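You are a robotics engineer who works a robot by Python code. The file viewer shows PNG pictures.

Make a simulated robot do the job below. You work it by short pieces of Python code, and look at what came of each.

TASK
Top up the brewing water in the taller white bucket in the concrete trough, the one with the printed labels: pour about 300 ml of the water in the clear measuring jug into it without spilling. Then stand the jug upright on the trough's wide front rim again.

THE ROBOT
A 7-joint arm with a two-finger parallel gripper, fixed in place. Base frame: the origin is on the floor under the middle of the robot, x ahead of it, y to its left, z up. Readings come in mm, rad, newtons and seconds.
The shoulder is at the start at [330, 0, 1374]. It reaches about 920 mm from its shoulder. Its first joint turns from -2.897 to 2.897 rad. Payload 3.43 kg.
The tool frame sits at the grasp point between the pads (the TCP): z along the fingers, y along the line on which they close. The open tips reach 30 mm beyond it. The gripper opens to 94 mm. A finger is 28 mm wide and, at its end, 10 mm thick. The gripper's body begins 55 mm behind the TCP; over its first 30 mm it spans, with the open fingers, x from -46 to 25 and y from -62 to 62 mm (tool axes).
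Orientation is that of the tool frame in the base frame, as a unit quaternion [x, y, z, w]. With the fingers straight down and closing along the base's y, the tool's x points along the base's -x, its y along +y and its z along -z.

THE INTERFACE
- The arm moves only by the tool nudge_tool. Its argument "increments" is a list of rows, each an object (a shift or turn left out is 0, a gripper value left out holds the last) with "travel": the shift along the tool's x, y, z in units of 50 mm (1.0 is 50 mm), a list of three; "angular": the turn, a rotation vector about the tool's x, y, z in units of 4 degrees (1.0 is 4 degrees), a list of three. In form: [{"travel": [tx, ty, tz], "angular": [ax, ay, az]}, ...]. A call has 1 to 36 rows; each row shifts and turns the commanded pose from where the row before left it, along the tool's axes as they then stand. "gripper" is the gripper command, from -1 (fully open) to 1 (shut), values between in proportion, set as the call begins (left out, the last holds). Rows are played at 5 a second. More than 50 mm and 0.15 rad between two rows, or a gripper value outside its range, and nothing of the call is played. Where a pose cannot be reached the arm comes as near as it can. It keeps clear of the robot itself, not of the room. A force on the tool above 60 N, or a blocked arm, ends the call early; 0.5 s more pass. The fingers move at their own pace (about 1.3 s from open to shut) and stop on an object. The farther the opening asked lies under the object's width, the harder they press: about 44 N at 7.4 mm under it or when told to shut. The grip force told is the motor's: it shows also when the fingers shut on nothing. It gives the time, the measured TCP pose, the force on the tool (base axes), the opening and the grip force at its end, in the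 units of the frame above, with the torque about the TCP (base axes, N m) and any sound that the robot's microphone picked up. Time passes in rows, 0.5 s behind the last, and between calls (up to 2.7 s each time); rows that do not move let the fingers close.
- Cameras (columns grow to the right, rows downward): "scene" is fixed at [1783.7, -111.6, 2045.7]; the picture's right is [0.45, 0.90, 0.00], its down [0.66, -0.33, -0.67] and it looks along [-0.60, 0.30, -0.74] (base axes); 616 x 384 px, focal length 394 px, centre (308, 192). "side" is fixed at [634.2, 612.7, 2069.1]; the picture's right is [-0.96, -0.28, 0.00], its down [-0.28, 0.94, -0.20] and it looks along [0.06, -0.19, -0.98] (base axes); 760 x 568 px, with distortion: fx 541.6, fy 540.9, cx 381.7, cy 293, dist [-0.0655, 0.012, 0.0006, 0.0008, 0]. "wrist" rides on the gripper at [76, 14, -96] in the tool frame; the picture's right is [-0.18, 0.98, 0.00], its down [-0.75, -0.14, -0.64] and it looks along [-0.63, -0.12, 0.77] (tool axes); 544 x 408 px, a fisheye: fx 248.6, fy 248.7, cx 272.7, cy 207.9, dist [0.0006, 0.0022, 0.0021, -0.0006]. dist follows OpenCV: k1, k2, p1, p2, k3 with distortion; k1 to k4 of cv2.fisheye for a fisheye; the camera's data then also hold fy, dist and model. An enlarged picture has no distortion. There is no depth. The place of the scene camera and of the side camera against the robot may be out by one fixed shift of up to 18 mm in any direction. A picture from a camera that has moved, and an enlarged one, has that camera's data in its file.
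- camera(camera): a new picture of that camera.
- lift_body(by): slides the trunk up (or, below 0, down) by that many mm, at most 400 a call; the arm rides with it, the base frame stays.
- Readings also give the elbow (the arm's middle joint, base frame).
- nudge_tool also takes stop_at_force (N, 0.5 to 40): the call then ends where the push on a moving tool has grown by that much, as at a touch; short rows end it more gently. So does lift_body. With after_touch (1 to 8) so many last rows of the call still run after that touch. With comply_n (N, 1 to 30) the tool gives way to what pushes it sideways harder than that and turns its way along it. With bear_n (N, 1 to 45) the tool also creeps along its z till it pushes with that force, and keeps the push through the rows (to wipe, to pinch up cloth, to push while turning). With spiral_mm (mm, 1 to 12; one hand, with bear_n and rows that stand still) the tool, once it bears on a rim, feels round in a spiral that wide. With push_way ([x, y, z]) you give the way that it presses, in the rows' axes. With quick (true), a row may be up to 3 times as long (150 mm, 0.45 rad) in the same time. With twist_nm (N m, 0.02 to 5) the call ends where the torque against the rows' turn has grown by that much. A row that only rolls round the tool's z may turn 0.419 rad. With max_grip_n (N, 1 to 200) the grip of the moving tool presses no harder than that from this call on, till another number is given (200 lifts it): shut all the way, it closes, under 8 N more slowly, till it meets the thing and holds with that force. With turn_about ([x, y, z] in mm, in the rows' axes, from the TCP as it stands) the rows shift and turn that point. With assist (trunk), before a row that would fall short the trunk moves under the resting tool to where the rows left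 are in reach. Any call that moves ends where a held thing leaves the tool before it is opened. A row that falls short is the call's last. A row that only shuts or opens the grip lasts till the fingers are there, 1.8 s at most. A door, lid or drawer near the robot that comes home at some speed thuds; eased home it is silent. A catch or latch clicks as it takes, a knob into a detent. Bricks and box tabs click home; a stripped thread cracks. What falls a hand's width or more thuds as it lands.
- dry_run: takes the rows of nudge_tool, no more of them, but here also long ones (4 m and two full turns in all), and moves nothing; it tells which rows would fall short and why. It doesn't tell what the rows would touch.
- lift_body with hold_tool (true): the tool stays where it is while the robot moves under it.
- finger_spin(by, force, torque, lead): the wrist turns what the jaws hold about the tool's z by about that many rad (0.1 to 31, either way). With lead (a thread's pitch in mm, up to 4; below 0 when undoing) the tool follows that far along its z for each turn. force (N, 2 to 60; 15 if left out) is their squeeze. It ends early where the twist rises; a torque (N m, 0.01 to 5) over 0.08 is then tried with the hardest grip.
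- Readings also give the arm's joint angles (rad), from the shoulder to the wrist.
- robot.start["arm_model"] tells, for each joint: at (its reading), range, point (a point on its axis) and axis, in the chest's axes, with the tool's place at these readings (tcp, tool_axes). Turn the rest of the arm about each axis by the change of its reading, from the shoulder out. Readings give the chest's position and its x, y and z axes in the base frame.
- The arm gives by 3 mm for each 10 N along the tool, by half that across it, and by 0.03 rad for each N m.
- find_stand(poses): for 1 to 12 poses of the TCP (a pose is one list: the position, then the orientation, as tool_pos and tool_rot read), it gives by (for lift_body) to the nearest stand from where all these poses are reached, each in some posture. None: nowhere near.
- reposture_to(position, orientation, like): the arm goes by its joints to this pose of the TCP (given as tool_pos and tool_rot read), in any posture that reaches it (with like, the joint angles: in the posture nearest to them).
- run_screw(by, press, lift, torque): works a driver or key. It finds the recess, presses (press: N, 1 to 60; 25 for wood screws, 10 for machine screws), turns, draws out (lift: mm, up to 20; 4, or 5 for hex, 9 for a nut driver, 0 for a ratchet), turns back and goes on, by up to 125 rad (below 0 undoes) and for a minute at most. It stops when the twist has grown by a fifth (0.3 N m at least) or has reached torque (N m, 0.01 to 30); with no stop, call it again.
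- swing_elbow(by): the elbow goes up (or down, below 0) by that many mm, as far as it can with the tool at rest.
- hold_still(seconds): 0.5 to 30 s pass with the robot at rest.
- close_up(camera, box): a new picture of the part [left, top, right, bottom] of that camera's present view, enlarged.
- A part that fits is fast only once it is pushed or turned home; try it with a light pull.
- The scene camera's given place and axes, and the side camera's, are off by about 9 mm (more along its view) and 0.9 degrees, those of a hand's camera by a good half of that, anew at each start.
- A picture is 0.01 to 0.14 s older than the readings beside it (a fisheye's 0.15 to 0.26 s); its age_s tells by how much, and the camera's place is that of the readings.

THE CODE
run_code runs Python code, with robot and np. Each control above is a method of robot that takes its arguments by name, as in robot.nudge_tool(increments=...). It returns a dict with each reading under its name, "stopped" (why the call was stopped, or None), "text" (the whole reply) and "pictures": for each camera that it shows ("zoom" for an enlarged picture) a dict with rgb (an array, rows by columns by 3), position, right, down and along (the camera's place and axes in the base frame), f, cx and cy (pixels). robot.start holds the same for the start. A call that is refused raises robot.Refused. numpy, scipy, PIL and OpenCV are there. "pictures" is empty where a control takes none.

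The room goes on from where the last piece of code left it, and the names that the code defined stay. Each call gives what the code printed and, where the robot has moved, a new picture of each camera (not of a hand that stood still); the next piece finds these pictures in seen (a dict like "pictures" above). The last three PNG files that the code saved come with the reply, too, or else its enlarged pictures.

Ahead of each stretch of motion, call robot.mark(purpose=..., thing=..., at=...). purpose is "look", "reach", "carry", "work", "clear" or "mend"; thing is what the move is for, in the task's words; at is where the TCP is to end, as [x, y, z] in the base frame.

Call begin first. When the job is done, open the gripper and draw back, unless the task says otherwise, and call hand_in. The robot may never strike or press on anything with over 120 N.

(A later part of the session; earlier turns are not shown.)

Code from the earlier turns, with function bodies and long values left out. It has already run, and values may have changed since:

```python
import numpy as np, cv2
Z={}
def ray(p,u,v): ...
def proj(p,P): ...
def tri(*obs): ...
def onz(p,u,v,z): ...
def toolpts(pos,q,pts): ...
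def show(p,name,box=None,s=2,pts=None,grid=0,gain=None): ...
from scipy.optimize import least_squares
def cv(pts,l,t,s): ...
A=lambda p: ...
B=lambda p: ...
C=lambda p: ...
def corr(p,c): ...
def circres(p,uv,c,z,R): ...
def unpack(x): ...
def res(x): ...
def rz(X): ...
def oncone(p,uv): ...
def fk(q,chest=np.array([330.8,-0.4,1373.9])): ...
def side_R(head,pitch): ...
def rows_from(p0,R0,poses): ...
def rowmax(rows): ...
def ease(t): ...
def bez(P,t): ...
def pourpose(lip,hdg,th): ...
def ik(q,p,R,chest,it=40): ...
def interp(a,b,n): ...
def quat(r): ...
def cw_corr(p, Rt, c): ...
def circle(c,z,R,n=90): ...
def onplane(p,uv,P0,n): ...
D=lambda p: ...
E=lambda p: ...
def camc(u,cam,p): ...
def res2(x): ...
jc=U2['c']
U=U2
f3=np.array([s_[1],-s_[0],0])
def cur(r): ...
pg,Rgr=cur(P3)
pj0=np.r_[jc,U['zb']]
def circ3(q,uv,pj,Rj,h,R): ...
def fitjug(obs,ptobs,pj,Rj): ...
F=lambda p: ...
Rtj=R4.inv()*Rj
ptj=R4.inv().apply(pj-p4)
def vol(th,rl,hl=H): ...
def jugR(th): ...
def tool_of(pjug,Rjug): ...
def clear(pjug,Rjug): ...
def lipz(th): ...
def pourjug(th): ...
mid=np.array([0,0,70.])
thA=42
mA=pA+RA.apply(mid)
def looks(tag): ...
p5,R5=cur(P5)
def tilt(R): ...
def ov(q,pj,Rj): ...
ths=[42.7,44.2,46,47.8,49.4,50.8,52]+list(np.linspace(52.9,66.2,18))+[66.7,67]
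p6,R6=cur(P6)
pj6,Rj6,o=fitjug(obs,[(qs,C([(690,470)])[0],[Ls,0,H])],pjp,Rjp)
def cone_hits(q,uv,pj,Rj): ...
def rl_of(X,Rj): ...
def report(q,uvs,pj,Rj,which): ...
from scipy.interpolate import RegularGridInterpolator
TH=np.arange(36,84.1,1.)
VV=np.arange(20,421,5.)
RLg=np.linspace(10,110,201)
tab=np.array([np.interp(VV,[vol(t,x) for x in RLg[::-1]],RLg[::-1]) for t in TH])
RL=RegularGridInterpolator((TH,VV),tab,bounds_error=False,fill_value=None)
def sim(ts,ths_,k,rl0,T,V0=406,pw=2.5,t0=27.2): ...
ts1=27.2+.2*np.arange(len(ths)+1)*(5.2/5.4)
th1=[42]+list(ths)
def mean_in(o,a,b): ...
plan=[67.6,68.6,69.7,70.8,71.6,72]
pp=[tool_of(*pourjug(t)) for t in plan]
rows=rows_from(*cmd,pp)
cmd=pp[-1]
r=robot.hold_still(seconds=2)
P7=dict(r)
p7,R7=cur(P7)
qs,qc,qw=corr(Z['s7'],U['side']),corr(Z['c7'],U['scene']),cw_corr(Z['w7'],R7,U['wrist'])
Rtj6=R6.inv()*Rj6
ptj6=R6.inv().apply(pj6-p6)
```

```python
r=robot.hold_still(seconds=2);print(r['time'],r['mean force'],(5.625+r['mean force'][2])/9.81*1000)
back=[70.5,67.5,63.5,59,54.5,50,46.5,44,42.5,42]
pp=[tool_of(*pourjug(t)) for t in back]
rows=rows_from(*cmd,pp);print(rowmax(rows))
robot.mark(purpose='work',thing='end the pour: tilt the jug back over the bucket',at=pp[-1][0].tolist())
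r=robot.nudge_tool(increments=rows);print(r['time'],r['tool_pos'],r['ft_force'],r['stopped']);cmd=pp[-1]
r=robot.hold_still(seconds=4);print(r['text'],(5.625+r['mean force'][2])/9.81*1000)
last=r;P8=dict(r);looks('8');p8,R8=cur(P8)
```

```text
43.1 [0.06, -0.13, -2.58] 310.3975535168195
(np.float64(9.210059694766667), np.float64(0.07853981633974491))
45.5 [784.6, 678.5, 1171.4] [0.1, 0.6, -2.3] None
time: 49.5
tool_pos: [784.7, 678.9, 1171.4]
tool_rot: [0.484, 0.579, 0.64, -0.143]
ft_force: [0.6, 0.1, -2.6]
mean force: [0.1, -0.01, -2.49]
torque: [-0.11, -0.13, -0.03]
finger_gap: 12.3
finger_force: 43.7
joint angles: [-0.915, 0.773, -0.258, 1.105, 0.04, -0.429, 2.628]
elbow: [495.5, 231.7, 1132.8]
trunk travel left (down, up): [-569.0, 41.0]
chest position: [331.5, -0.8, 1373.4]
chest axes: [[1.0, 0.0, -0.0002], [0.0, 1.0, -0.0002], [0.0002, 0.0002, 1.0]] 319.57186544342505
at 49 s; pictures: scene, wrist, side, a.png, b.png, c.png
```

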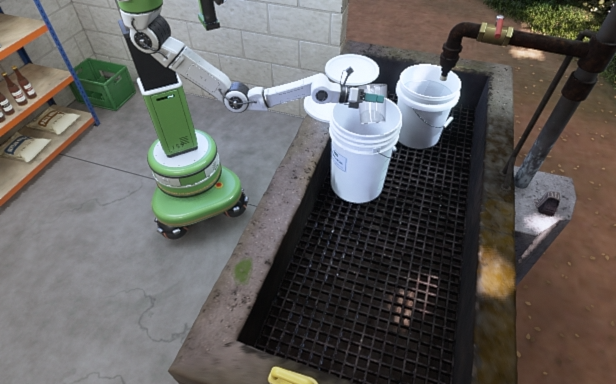

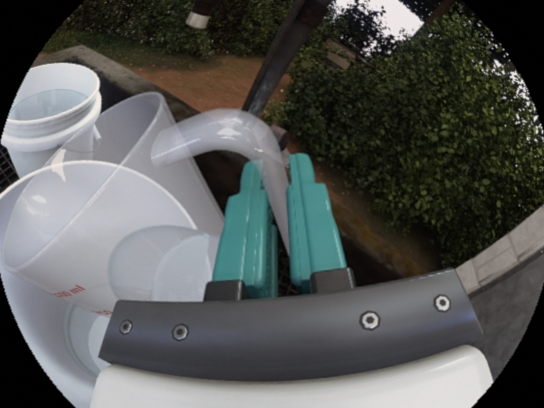

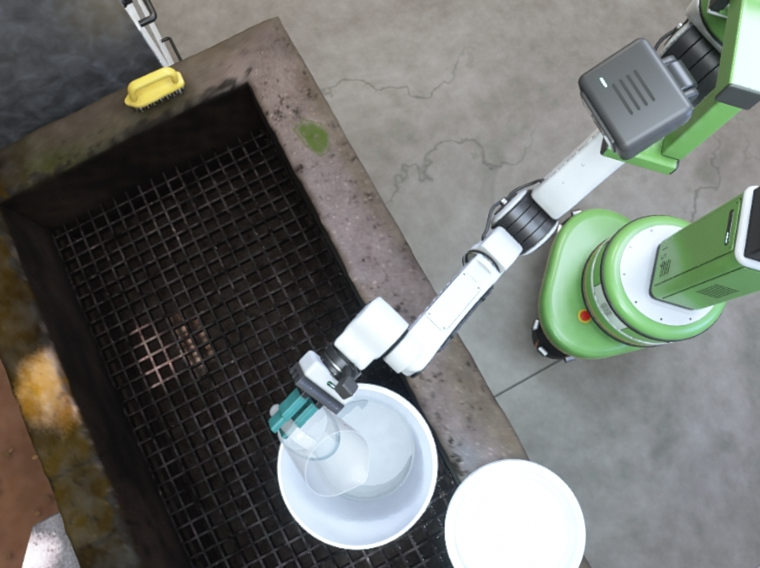

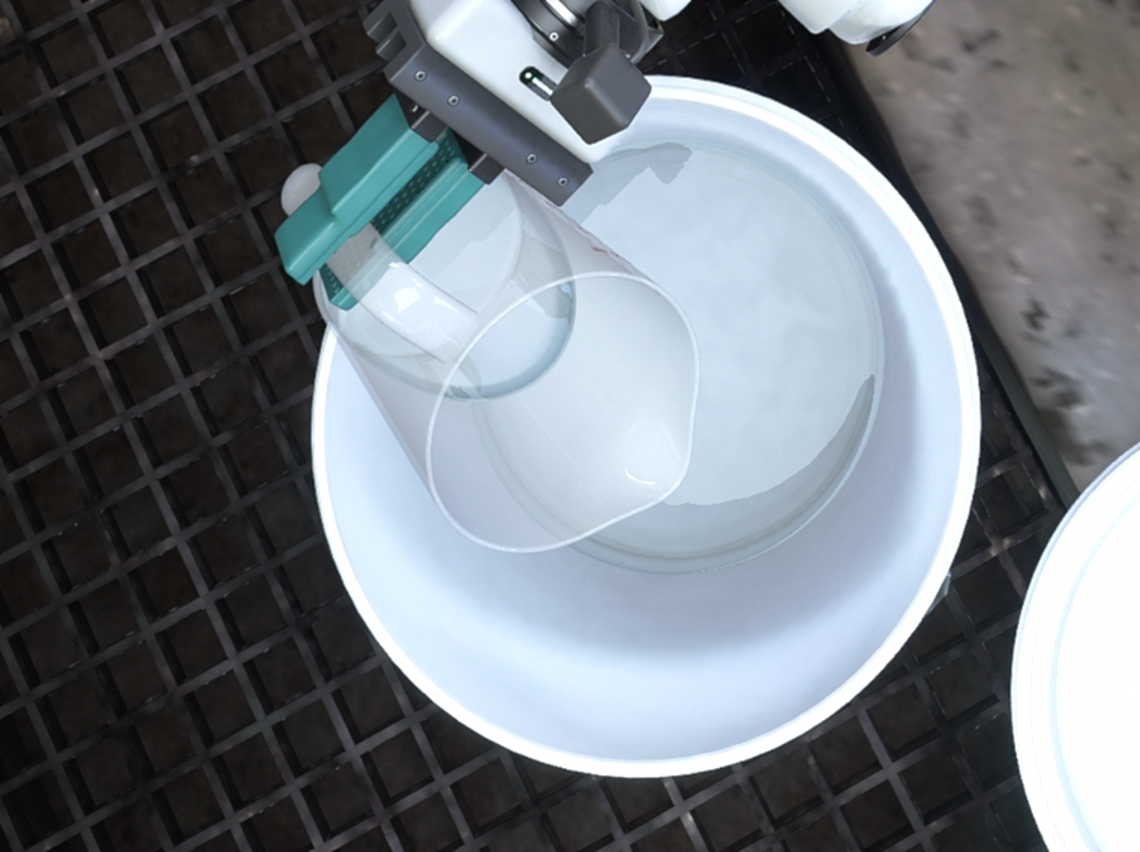

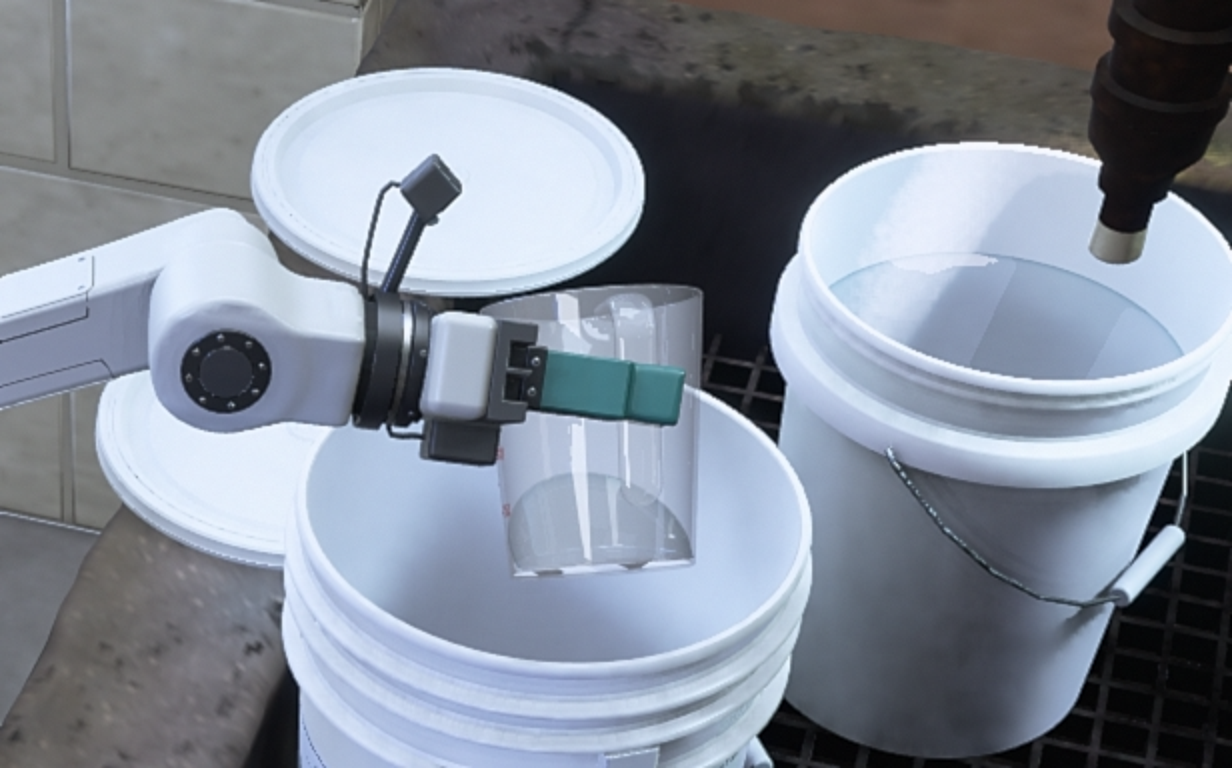

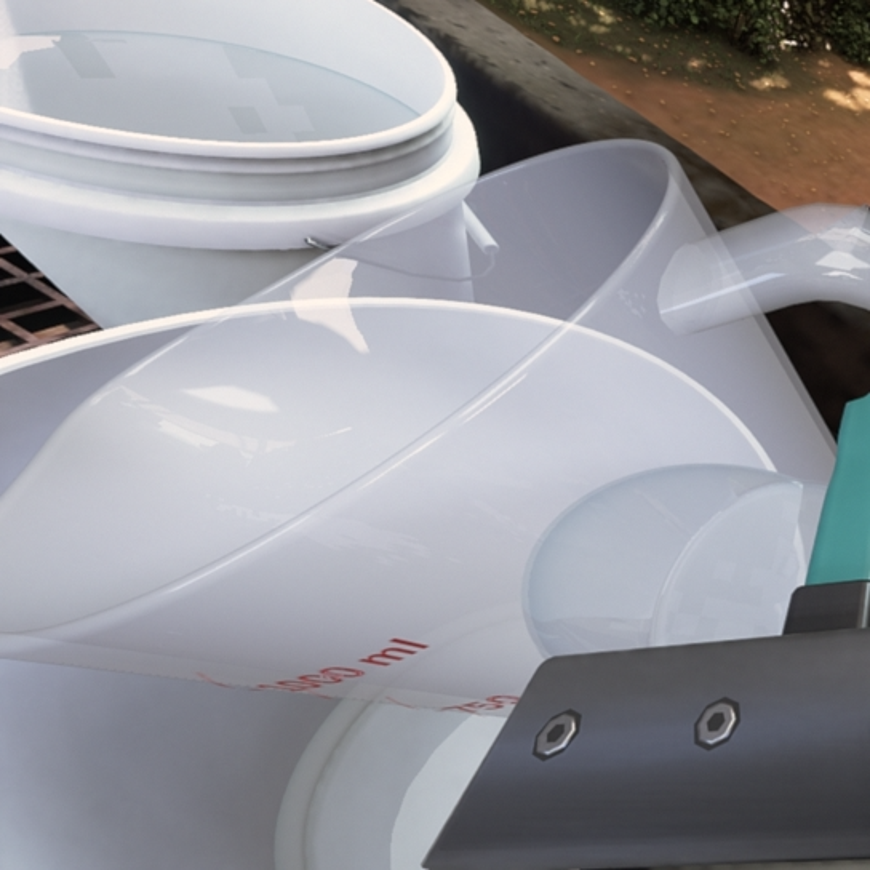

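```python
for tag,p_,R_,uvs in(('5',p5,R5,[(600,390),(480,413),(400,462),(358,540),(390,620),(700,402)]),('8',p8,R8,[(700,464),(620,478),(555,520),(524,585),(535,640),(780,474)])):
    qw=cw_corr(Z['w'+tag],R_,U['wrist']);a,b=p_+R_.apply(ptj),R_*Rtj;print(tag,tilt(b));report(qw,F(uvs),a,b,1)
mE=pj0+[0,0,70+8];n=32;ret=[];rj=[]
for i in range(1,n+1):
    t=ease(i/n);m=bez([mA,[mA[0]+40,mA[1]-260,mA[2]+60],mE+[0,20,240],mE],t)
    k=ease(np.clip(i/n/.5,0,1));R=jugR(thA*(1-k))
    rj.append((m-R.apply(mid),R));ret.append(tool_of(*rj[-1]))
print(min(clear(*c)[0] for c in rj),ret[-1][0],pg)
rows=rows_from(*cmd,ret);print(rowmax(rows))
d=robot.dry_run(increments=rows);print(d['text'])
if 'every row is in reach' in d['text'] and min(clear(*c)[0] for c in rj)>25:
    robot.mark(purpose='carry',thing="clear measuring jug, back to the trough's wide front rim",at=(ret[-1][0]-[0,0,8]).tolist())
    r=robot.nudge_tool(increments=rows);print(r['text']);cmd=ret[-1];last=r;P9=dict(r)
    Z['s9']=robot.close_up(camera='side',box=[305,145,425,265])['pictures']['zoom']
    Z['c9']=robot.close_up(camera='scene',box=[215,160,315,230])['pictures']['zoom']
    show(Z['s9'],'a',s=1.5);show(Z['c9'],'b',s=2)
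```

```text
5 41.92548110938953
   [ 30. -44.  80.] 98.8 418
   [ 48. -25.  97.] 99.2 415
   [ 55.  -5. 103.] 99.2 415
   [ 52.  18. 100.] 98.6 419
   [41. 35. 90.] 100.1 408
   [  8. -52.  59.] 100.4 406
8 42.207095079657115
   [ 24. -44.  30.] 147.9 100
   [ 42. -30.  47.] 146.9 105
   [51. -9. 56.] 146.8 105
   [50. 14. 56.] 145.8 110
   [42. 29. 50.] 144.2 117
   [  1. -49.   8.] 149.1 95
34.48140562899903 [892.069 179.185 871.987] [892.8 179.2 863.6]
(np.float64(30.1277619923297), np.float64(0.06836441044677))
every row is in reach
time: 56.1
tool_pos: [891.7, 180.8, 873.4]
tool_rot: [0.648, 0.406, 0.512, -0.391]
ft_force: [-0.3, -0.7, -3.2]
torque: [-0.12, -0.21, -0.01]
finger_gap: 12.3
finger_force: 44.0
joint angles: [-0.049, 0.386, 0.08, 1.075, 1.398, -1.223, 1.606]
elbow: [503.8, 7.6, 1045.0]
joints allow a turn about the tool's z of: [1.396, -4.538]
trunk travel left (down, up): [-569.0, 41.0]
chest position: [330.7, -0.2, 1374.9]
chest axes: [[1.0, 0.0, -0.0003], [0.0, 1.0, -0.0001], [0.0003, 0.0001, 1.0]]
at 56 s; pictures: scene, wrist, side, a.png, b.png
```

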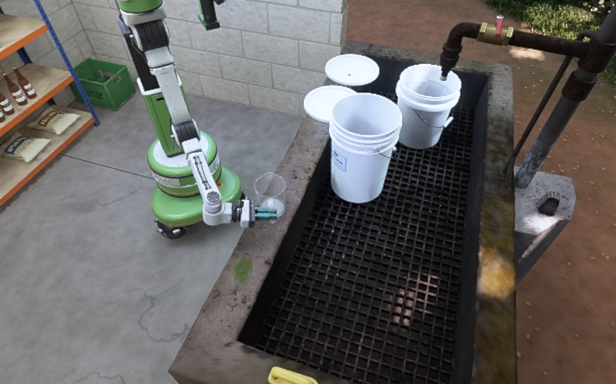

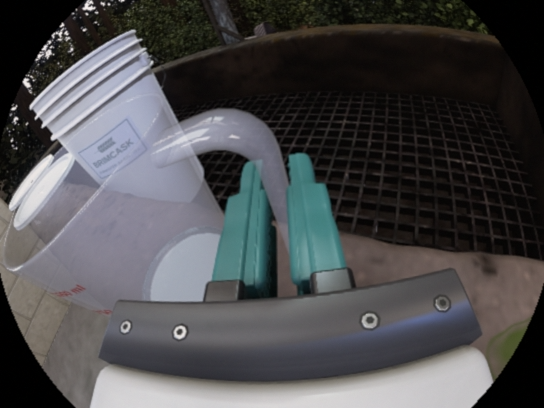

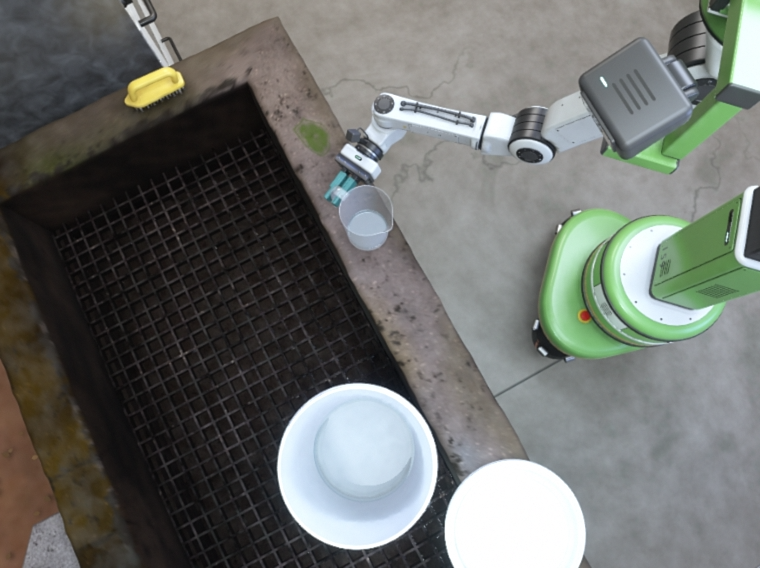

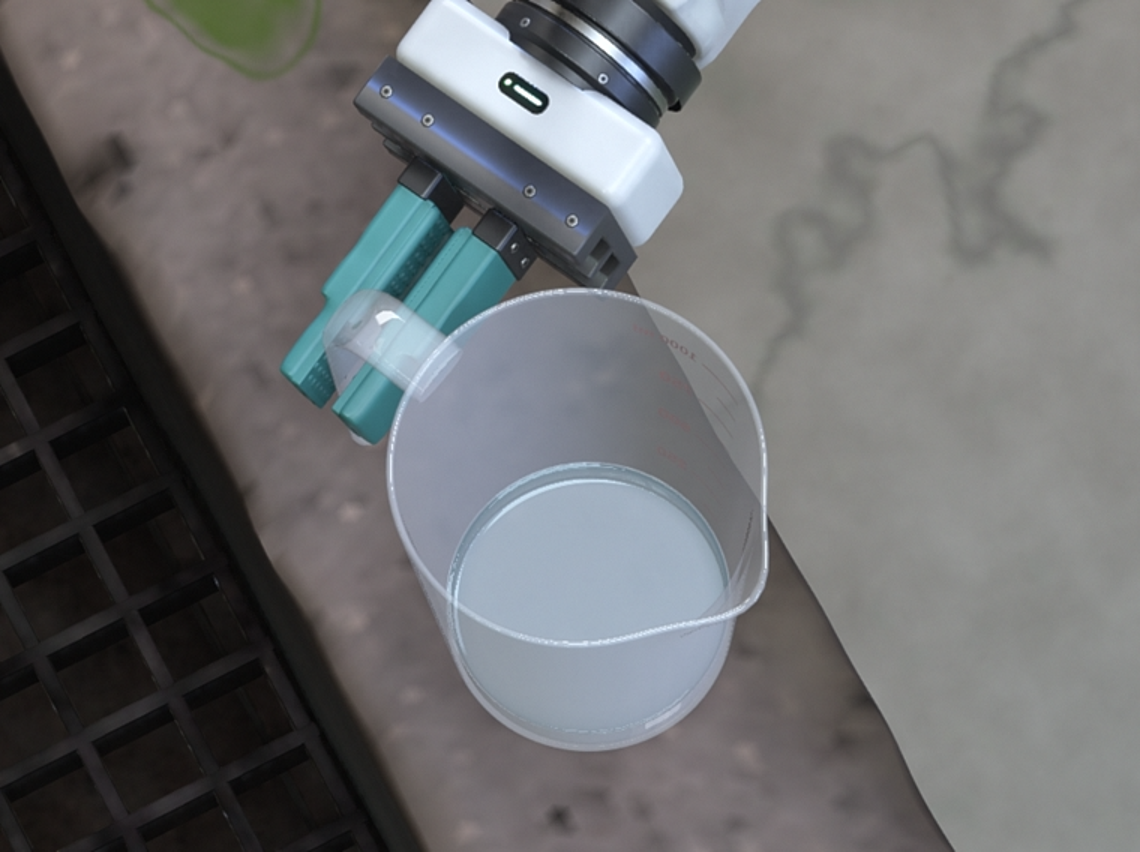

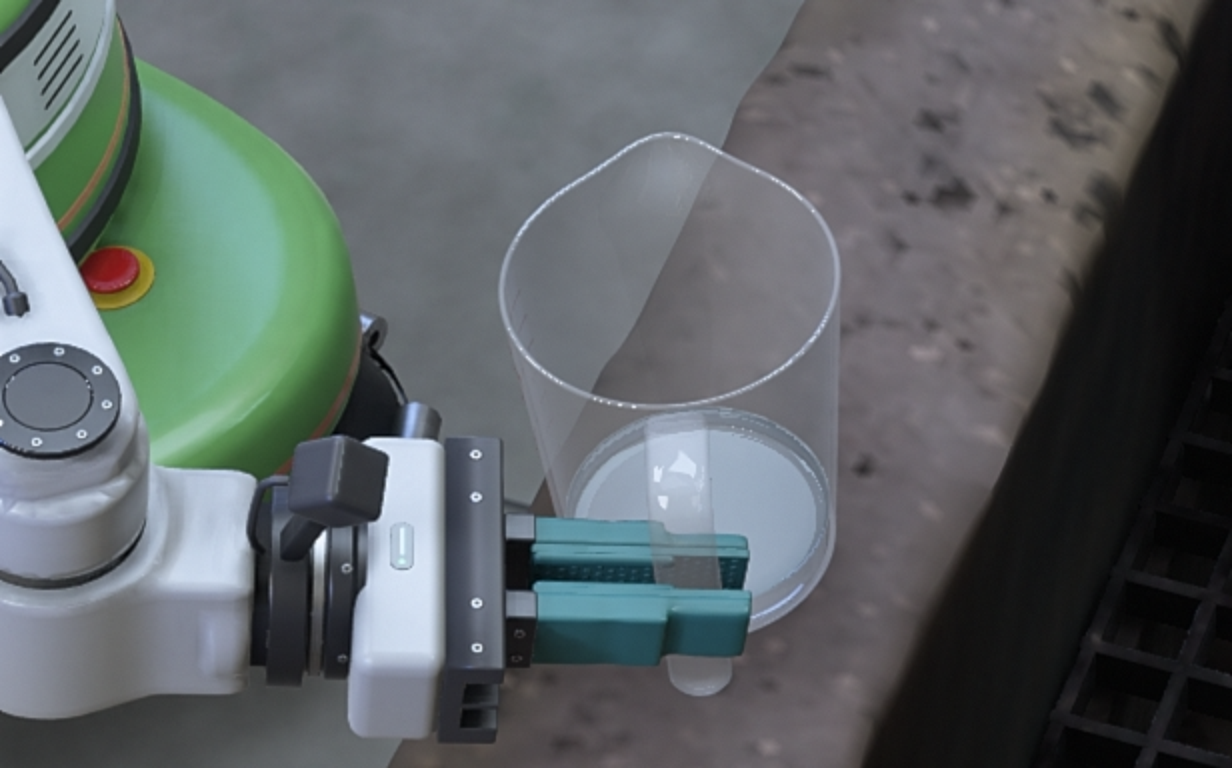

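```python
p9,R9=cur(P9)
rows=rows_from(p9,R9,[(p9-[0,0,d],R9) for d in(2.5,5,7,8.3,9.3,10.1,10.9,11.7,12.5,13.3)])
r=robot.nudge_tool(increments=rows,stop_at_force=2.0);print(r['text'])
r=robot.hold_still(seconds=1);print(r['text']);last=r;P10=dict(r)
Z['s10']=robot.close_up(camera='side',box=[305,145,425,265])['pictures']['zoom'];show(Z['s10'],'a',s=1.5)
```

```text
time: 57.9
tool_pos: [890.1, 178.8, 863.8]
tool_rot: [0.647, 0.407, 0.512, -0.391]
ft_force: [0.6, -0.9, -3.5]
torque: [-0.12, -0.23, -0.01]
finger_gap: 12.3
finger_force: 44.2
joint angles: [-0.047, 0.401, 0.084, 1.026, 1.407, -1.222, 1.569]
elbow: [508.9, 4.2, 1047.9]
joints allow a turn about the tool's z of: [1.396, -4.538]
trunk travel left (down, up): [-570.0, 40.0]
chest position: [330.7, -0.2, 1374.8]
chest axes: [[1.0, 0.0, -0.0003], [0.0, 1.0, -0.0001], [0.0003, 0.0001, 1.0]]
stopped in row 6: the force on the tool changed by as much as was asked; the commanded pose now lies on the row's line, as far along as the tool got
time: 58.9
tool_pos: [890.2, 178.9, 863.9]
tool_rot: [0.648, 0.407, 0.512, -0.391]
ft_force: [0.2, 0.0, -3.0]
mean force: [-0.07, -0.15, -2.63]
torque: [-0.08, -0.22, -0.02]
finger_gap: 12.3
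finger_force: 44.4
joint angles: [-0.047, 0.401, 0.084, 1.026, 1.408, -1.222, 1.569]
elbow: [508.9, 4.2, 1047.9]
trunk travel left (down, up): [-570.0, 40.0]
chest position: [330.7, -0.2, 1374.9]
chest axes: [[1.0, 0.0, -0.0003], [0.0, 1.0, -0.0001], [0.0003, 0.0001, 1.0]]
at 59 s; pictures: scene, wrist, side, a.png
```

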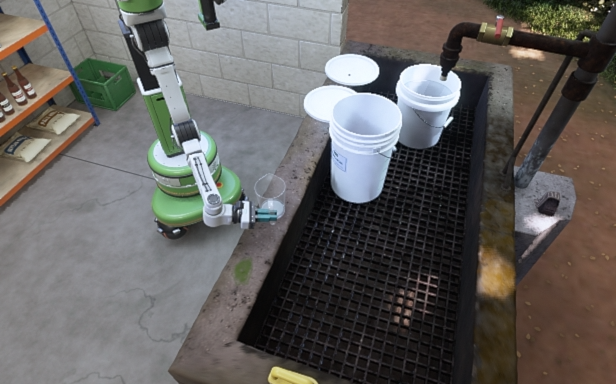

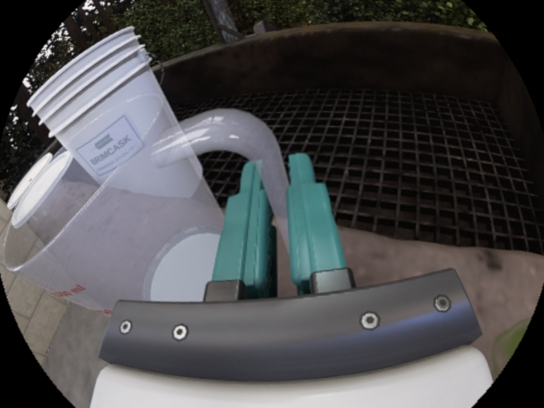

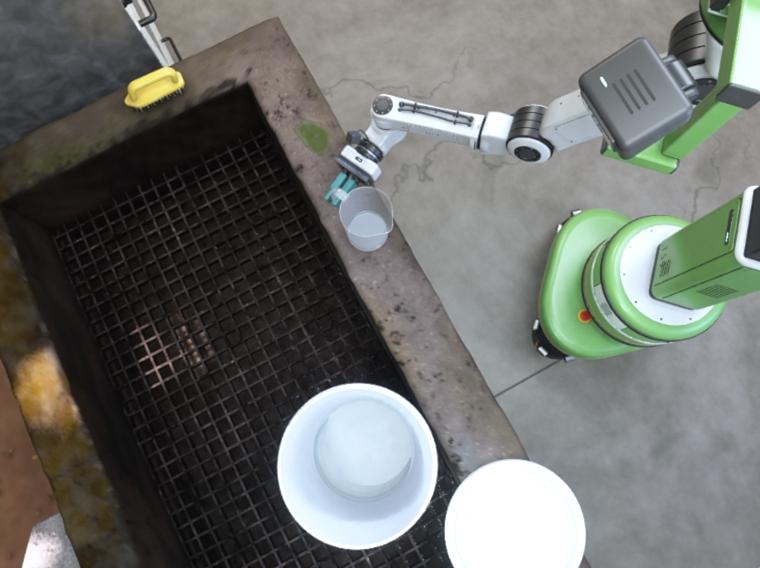

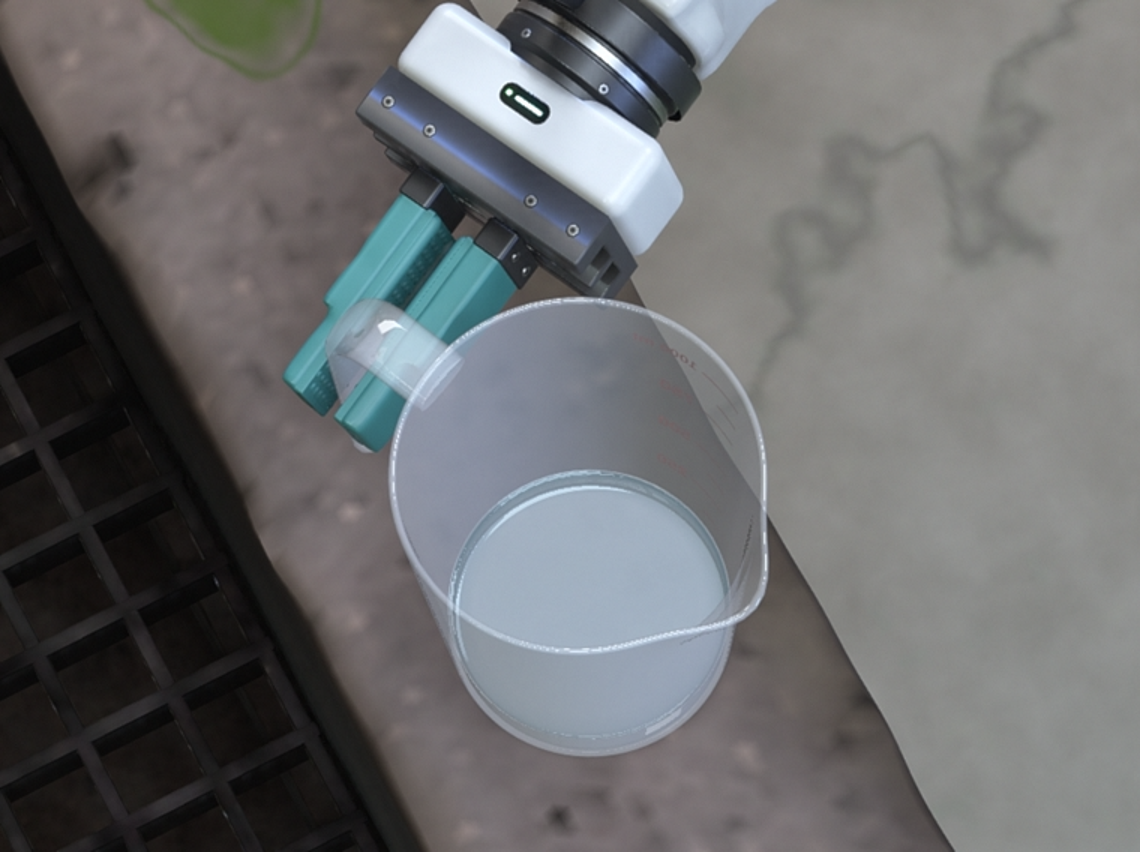

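```python
p10,R10=cur(P10)
out=p10-[0,0,.8]-100*R10.apply([0,0,1])
robot.mark(purpose='clear',thing='clear measuring jug',at=out.tolist())
r=robot.nudge_tool(increments=rows_from(p10,R10,[(p10-[0,0,.8],R10)])+[{}]*3,gripper=1-2*36/94);print(r['text'])
if r['finger_gap']>32 and abs(r['ft_force'][2])<1.5:
    n=8;a=p10-[0,0,.8]
    r=robot.nudge_tool(increments=rows_from(a,R10,[(a+(out-a)*ease(i/n),R10) for i in range(1,n+1)]));print(r['text'])
    last=r;P11=dict(r)
    Z['w11']=robot.close_up(camera='wrist',box=[120,140,260,280])['pictures']['zoom'];show(Z['w11'],'a',s=1.8,gain=(70,1.8))
    Z['s11']=robot.close_up(camera='side',box=[325,180,400,255])['pictures']['zoom'];show(Z['s11'],'b',s=1.5)
    Z['c11']=robot.close_up(camera='scene',box=[235,160,315,235])['pictures']['zoom'];show(Z['c11'],'c',[180,50,400,350],3.5,gain=(50,1.7))
```

```text
time: 60.2
tool_pos: [890.4, 179.0, 863.5]
tool_rot: [0.647, 0.407, 0.512, -0.391]
ft_force: [-0.4, 0.0, 0.2]
mean force: [-0.15, 0.08, 0.35]
torque: [0.01, -0.01, -0.03]
finger_gap: 36.0
finger_force: 0.1
joint angles: [-0.047, 0.403, 0.084, 1.021, 1.408, -1.222, 1.566]
elbow: [512.7, 5.4, 1048.0]
joints allow a turn about the tool's z of: [1.396, -4.538]
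trunk travel left (down, up): [-570.0, 40.0]
chest position: [330.6, -0.2, 1374.9]
chest axes: [[1.0, 0.0, -0.0002], [0.0, 1.0, 0.0], [0.0002, 0.0, 1.0]]
time: 62.3
tool_pos: [855.7, 85.9, 881.1]
tool_rot: [0.647, 0.407, 0.512, -0.391]
ft_force: [0.4, -0.5, 0.7]
torque: [-0.01, -0.01, -0.02]
finger_gap: 36.0
finger_force: 0.1
joint angles: [0.103, 0.293, 0.133, 1.243, 1.365, -1.438, 1.646]
elbow: [469.8, -22.1, 1032.0]
joints allow a turn about the tool's z of: [1.396, -4.538]
trunk travel left (down, up): [-570.0, 40.0]
chest position: [330.6, -0.3, 1374.9]
chest axes: [[1.0, 0.0, -0.0002], [0.0, 1.0, 0.0], [0.0002, 0.0, 1.0]]
at 62 s; pictures: scene, wrist, side, a.png, b.png, c.png
```

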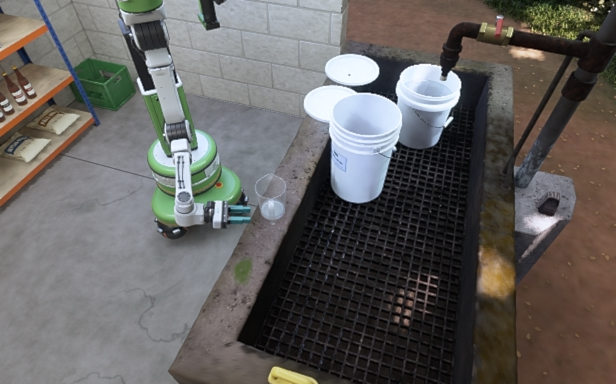

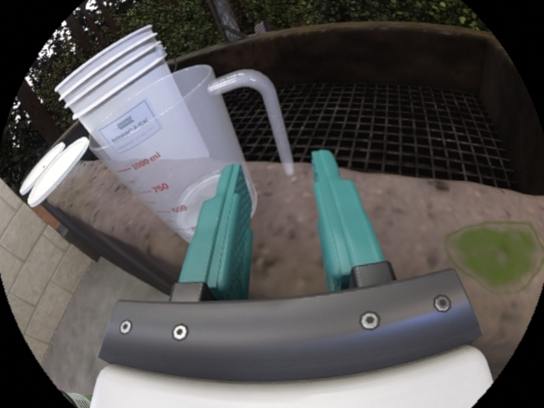

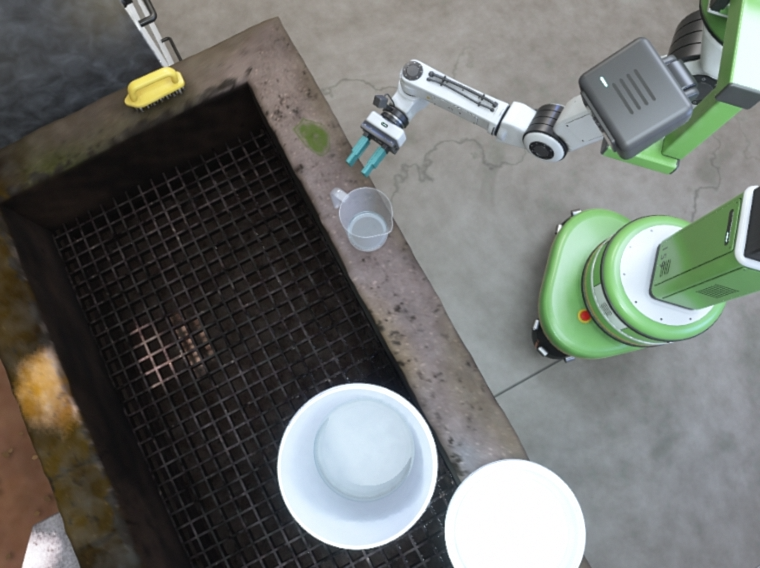

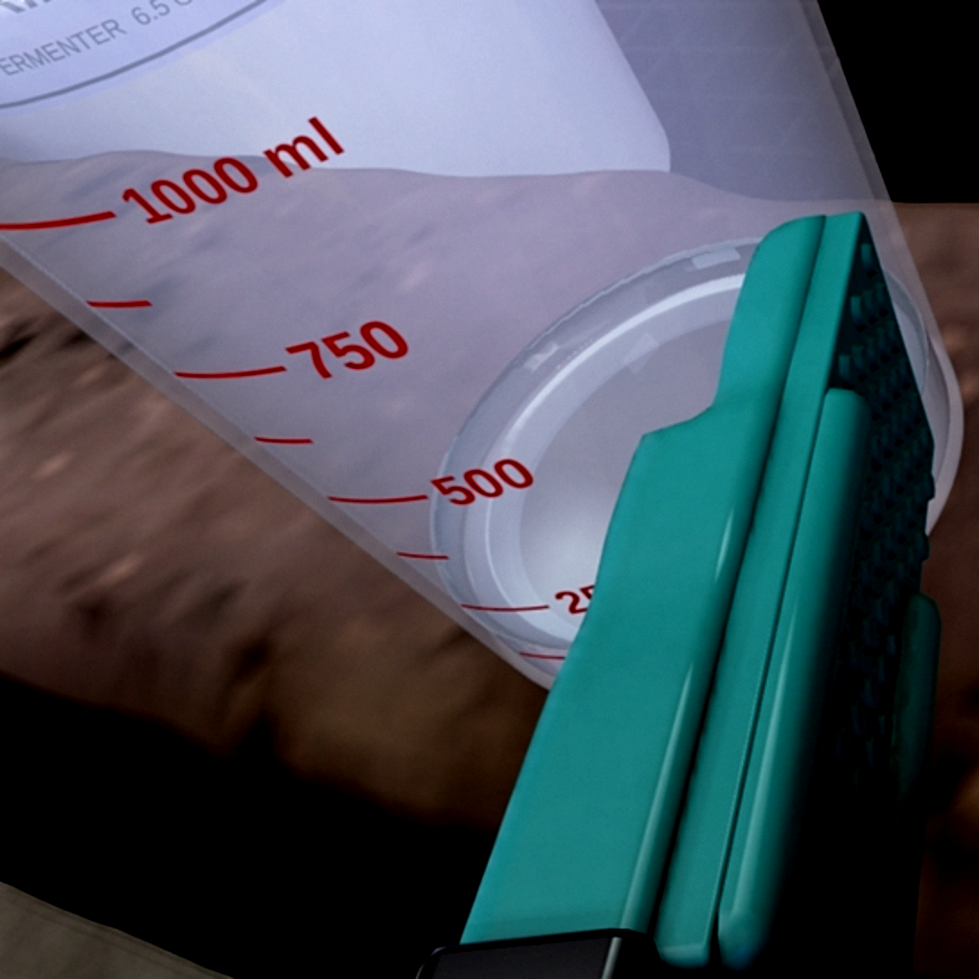

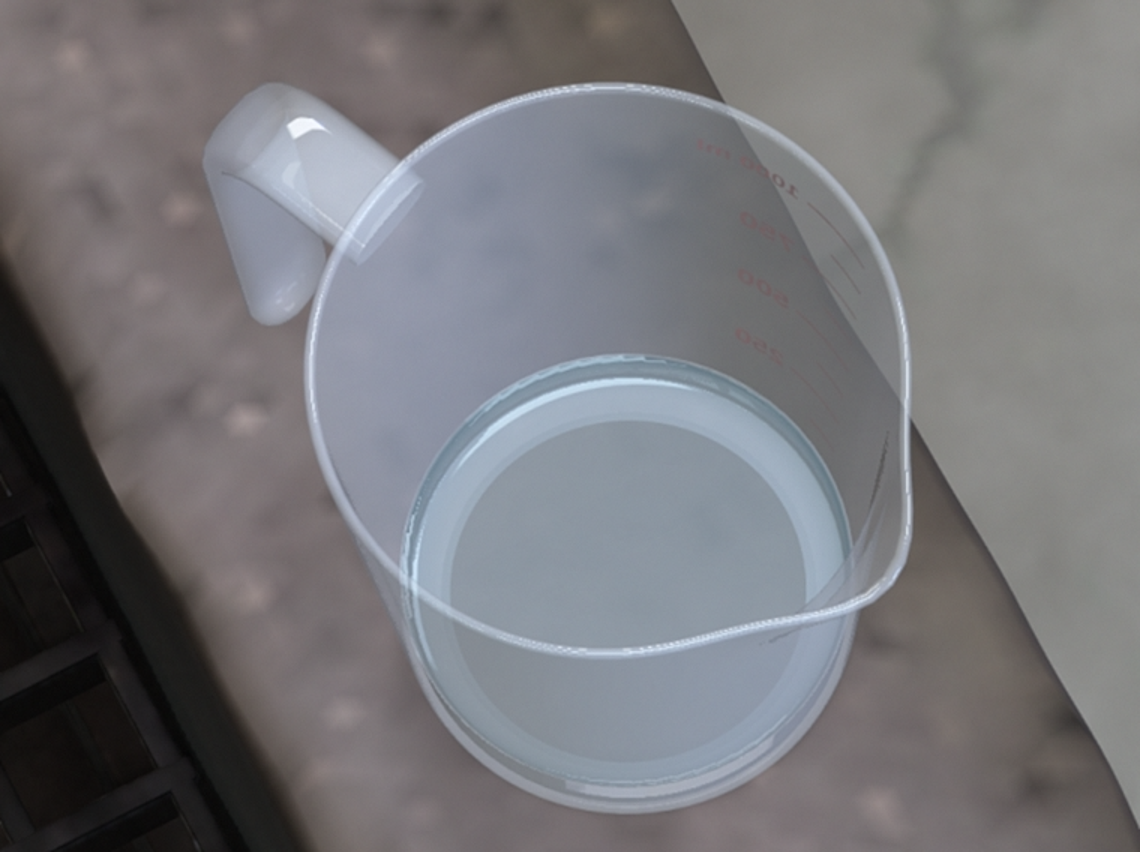

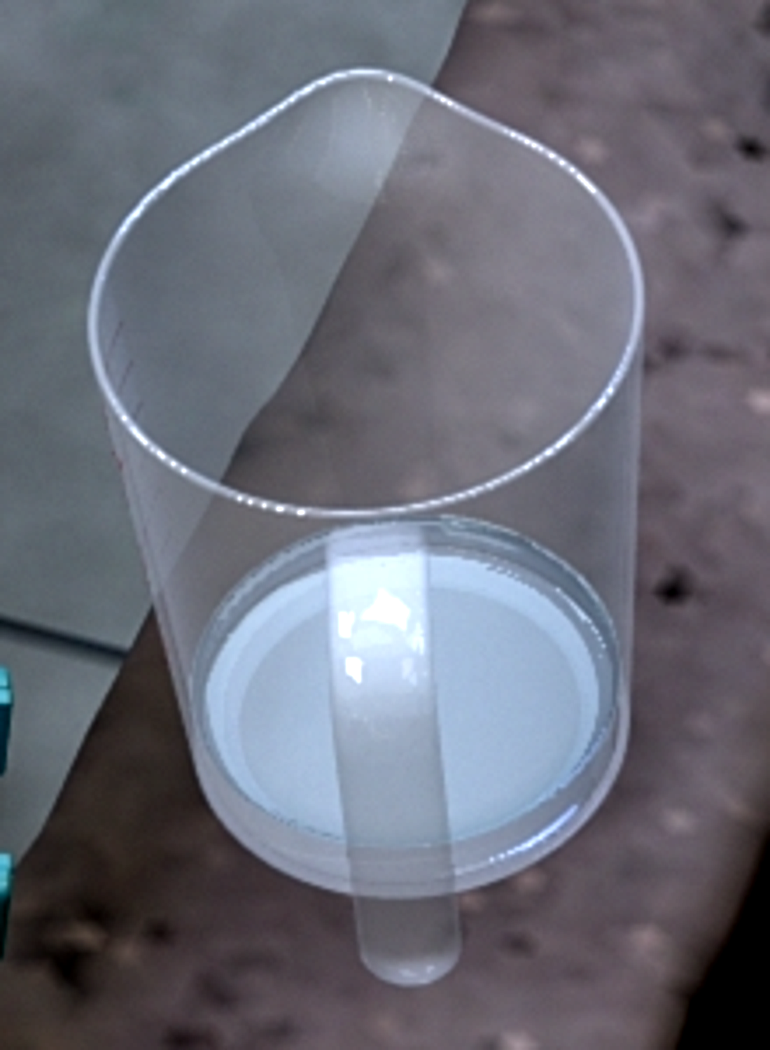

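```python
p11,R11=cur(P11);end=p11-70*f3+[0,0,110];n=8
robot.mark(purpose='clear',thing='clear measuring jug',at=end.tolist())
r=robot.nudge_tool(increments=rows_from(p11,R11,[(bez([p11,p11-50*f3+[0,0,25],end],ease(i/n)),R11) for i in range(1,n+1)]),gripper=-1);print(r['text'])
qc,qs=corr(Z['c11'],U['scene']),corr(Z['s11'],U['side'])
def rs(x):
    c=x[:2];return np.r_[circres(qc,A([(93,325),(150,449),(322,513),(500,483),(640,305)]),c,U['zr'],U['Rr']),circres(qs,C([(610,87),(310,355),(600,654),(822,170)]),c,U['zr'],U['Rr']),
      circres(qc,A([(410,517),(290,548),(197,700),(270,818),(410,846),(540,805),(620,680),(540,550)]),c,U['zb']+x[2],x[3]),circres(qs,C([(630,354),(480,412),(402,560),(630,783),(800,450)]),c,U['zb']+x[2],x[3])]
o=least_squares(rs,[*jc,15,49]);print(o.x,o.x[:2]-jc,'left ml',np.interp(o.x[2],[2.4,18.9],[0,125]))
zz=robot.close_up(camera='side',box=[230,170,600,567])['pictures']['zoom'];show(zz,'a',s=1.5)
```

```text
time: 65.0
tool_pos: [830.1, 21.3, 990.7]
tool_rot: [0.648, 0.407, 0.511, -0.39]
ft_force: [-0.2, -0.2, -0.5]
torque: [0.0, 0.01, 0.01]
finger_gap: 93.8
finger_force: 0.0
joint angles: [0.194, 0.222, 0.185, 1.67, 1.372, -1.651, 1.969]
elbow: [443.1, -30.5, 1021.0]
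joints allow a turn about the tool's z of: [1.047, -4.887]
trunk travel left (down, up): [-570.0, 40.0]
chest position: [330.5, -0.3, 1374.9]
chest axes: [[1.0, 0.0, -0.0002], [0.0, 1.0, 0.0], [0.0002, 0.0, 1.0]]
[808.272 223.664  17.149  48.126] [-0.322  1.239] left ml 111.734150093169
at 65 s; pictures: scene, wrist, side, a.png
```

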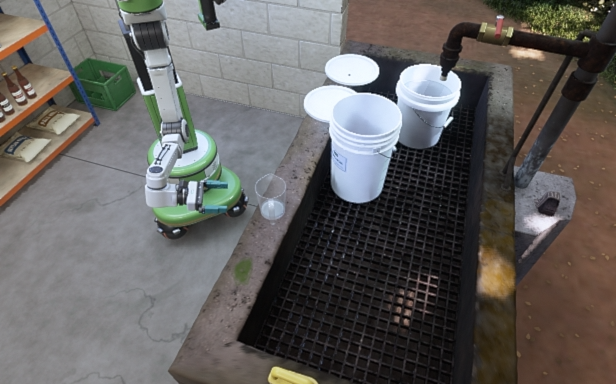

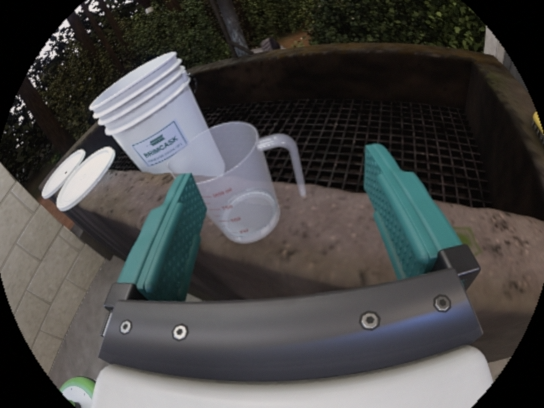

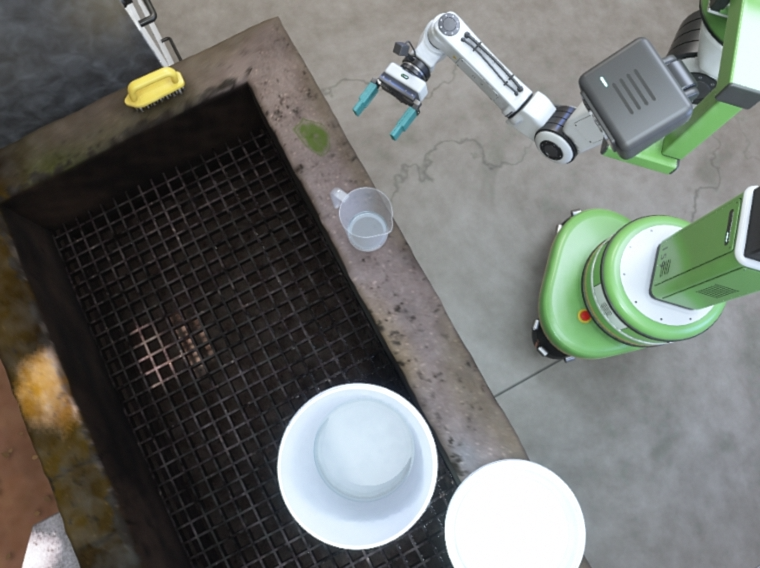

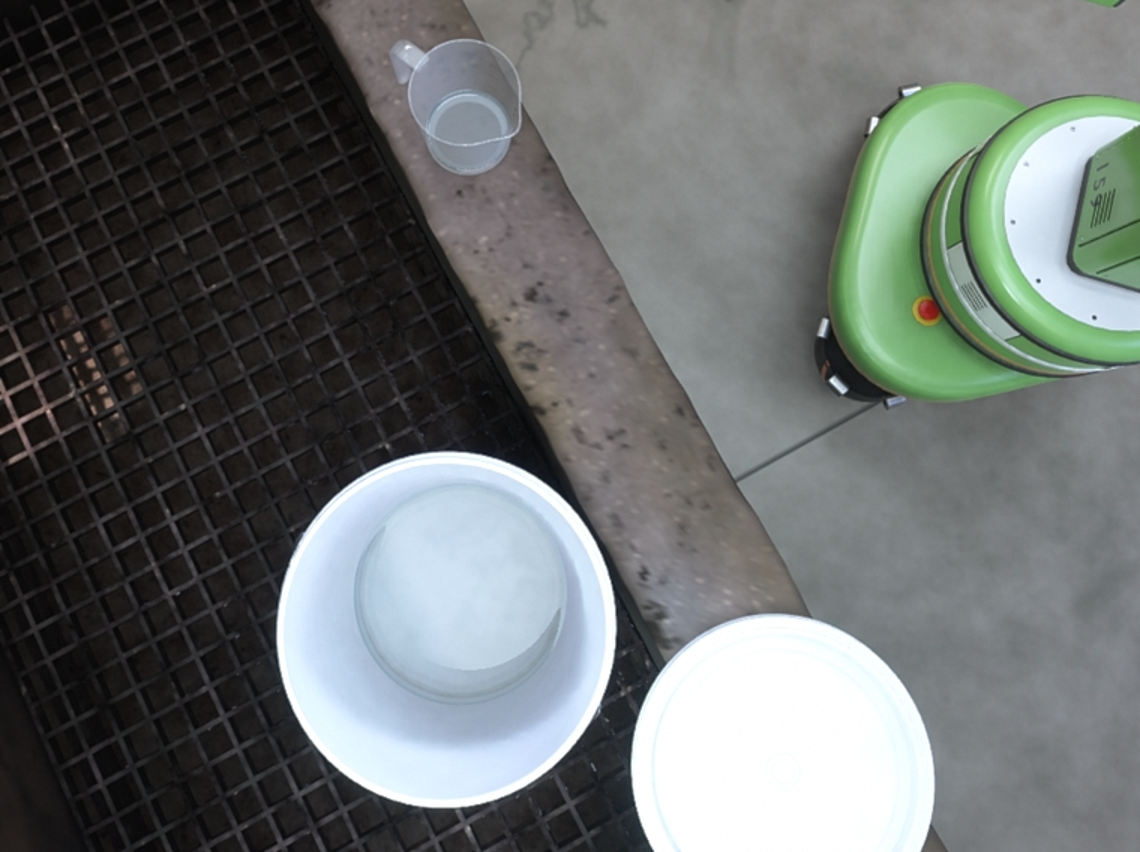

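Request:
hand_in()

```text
Handed in.
```

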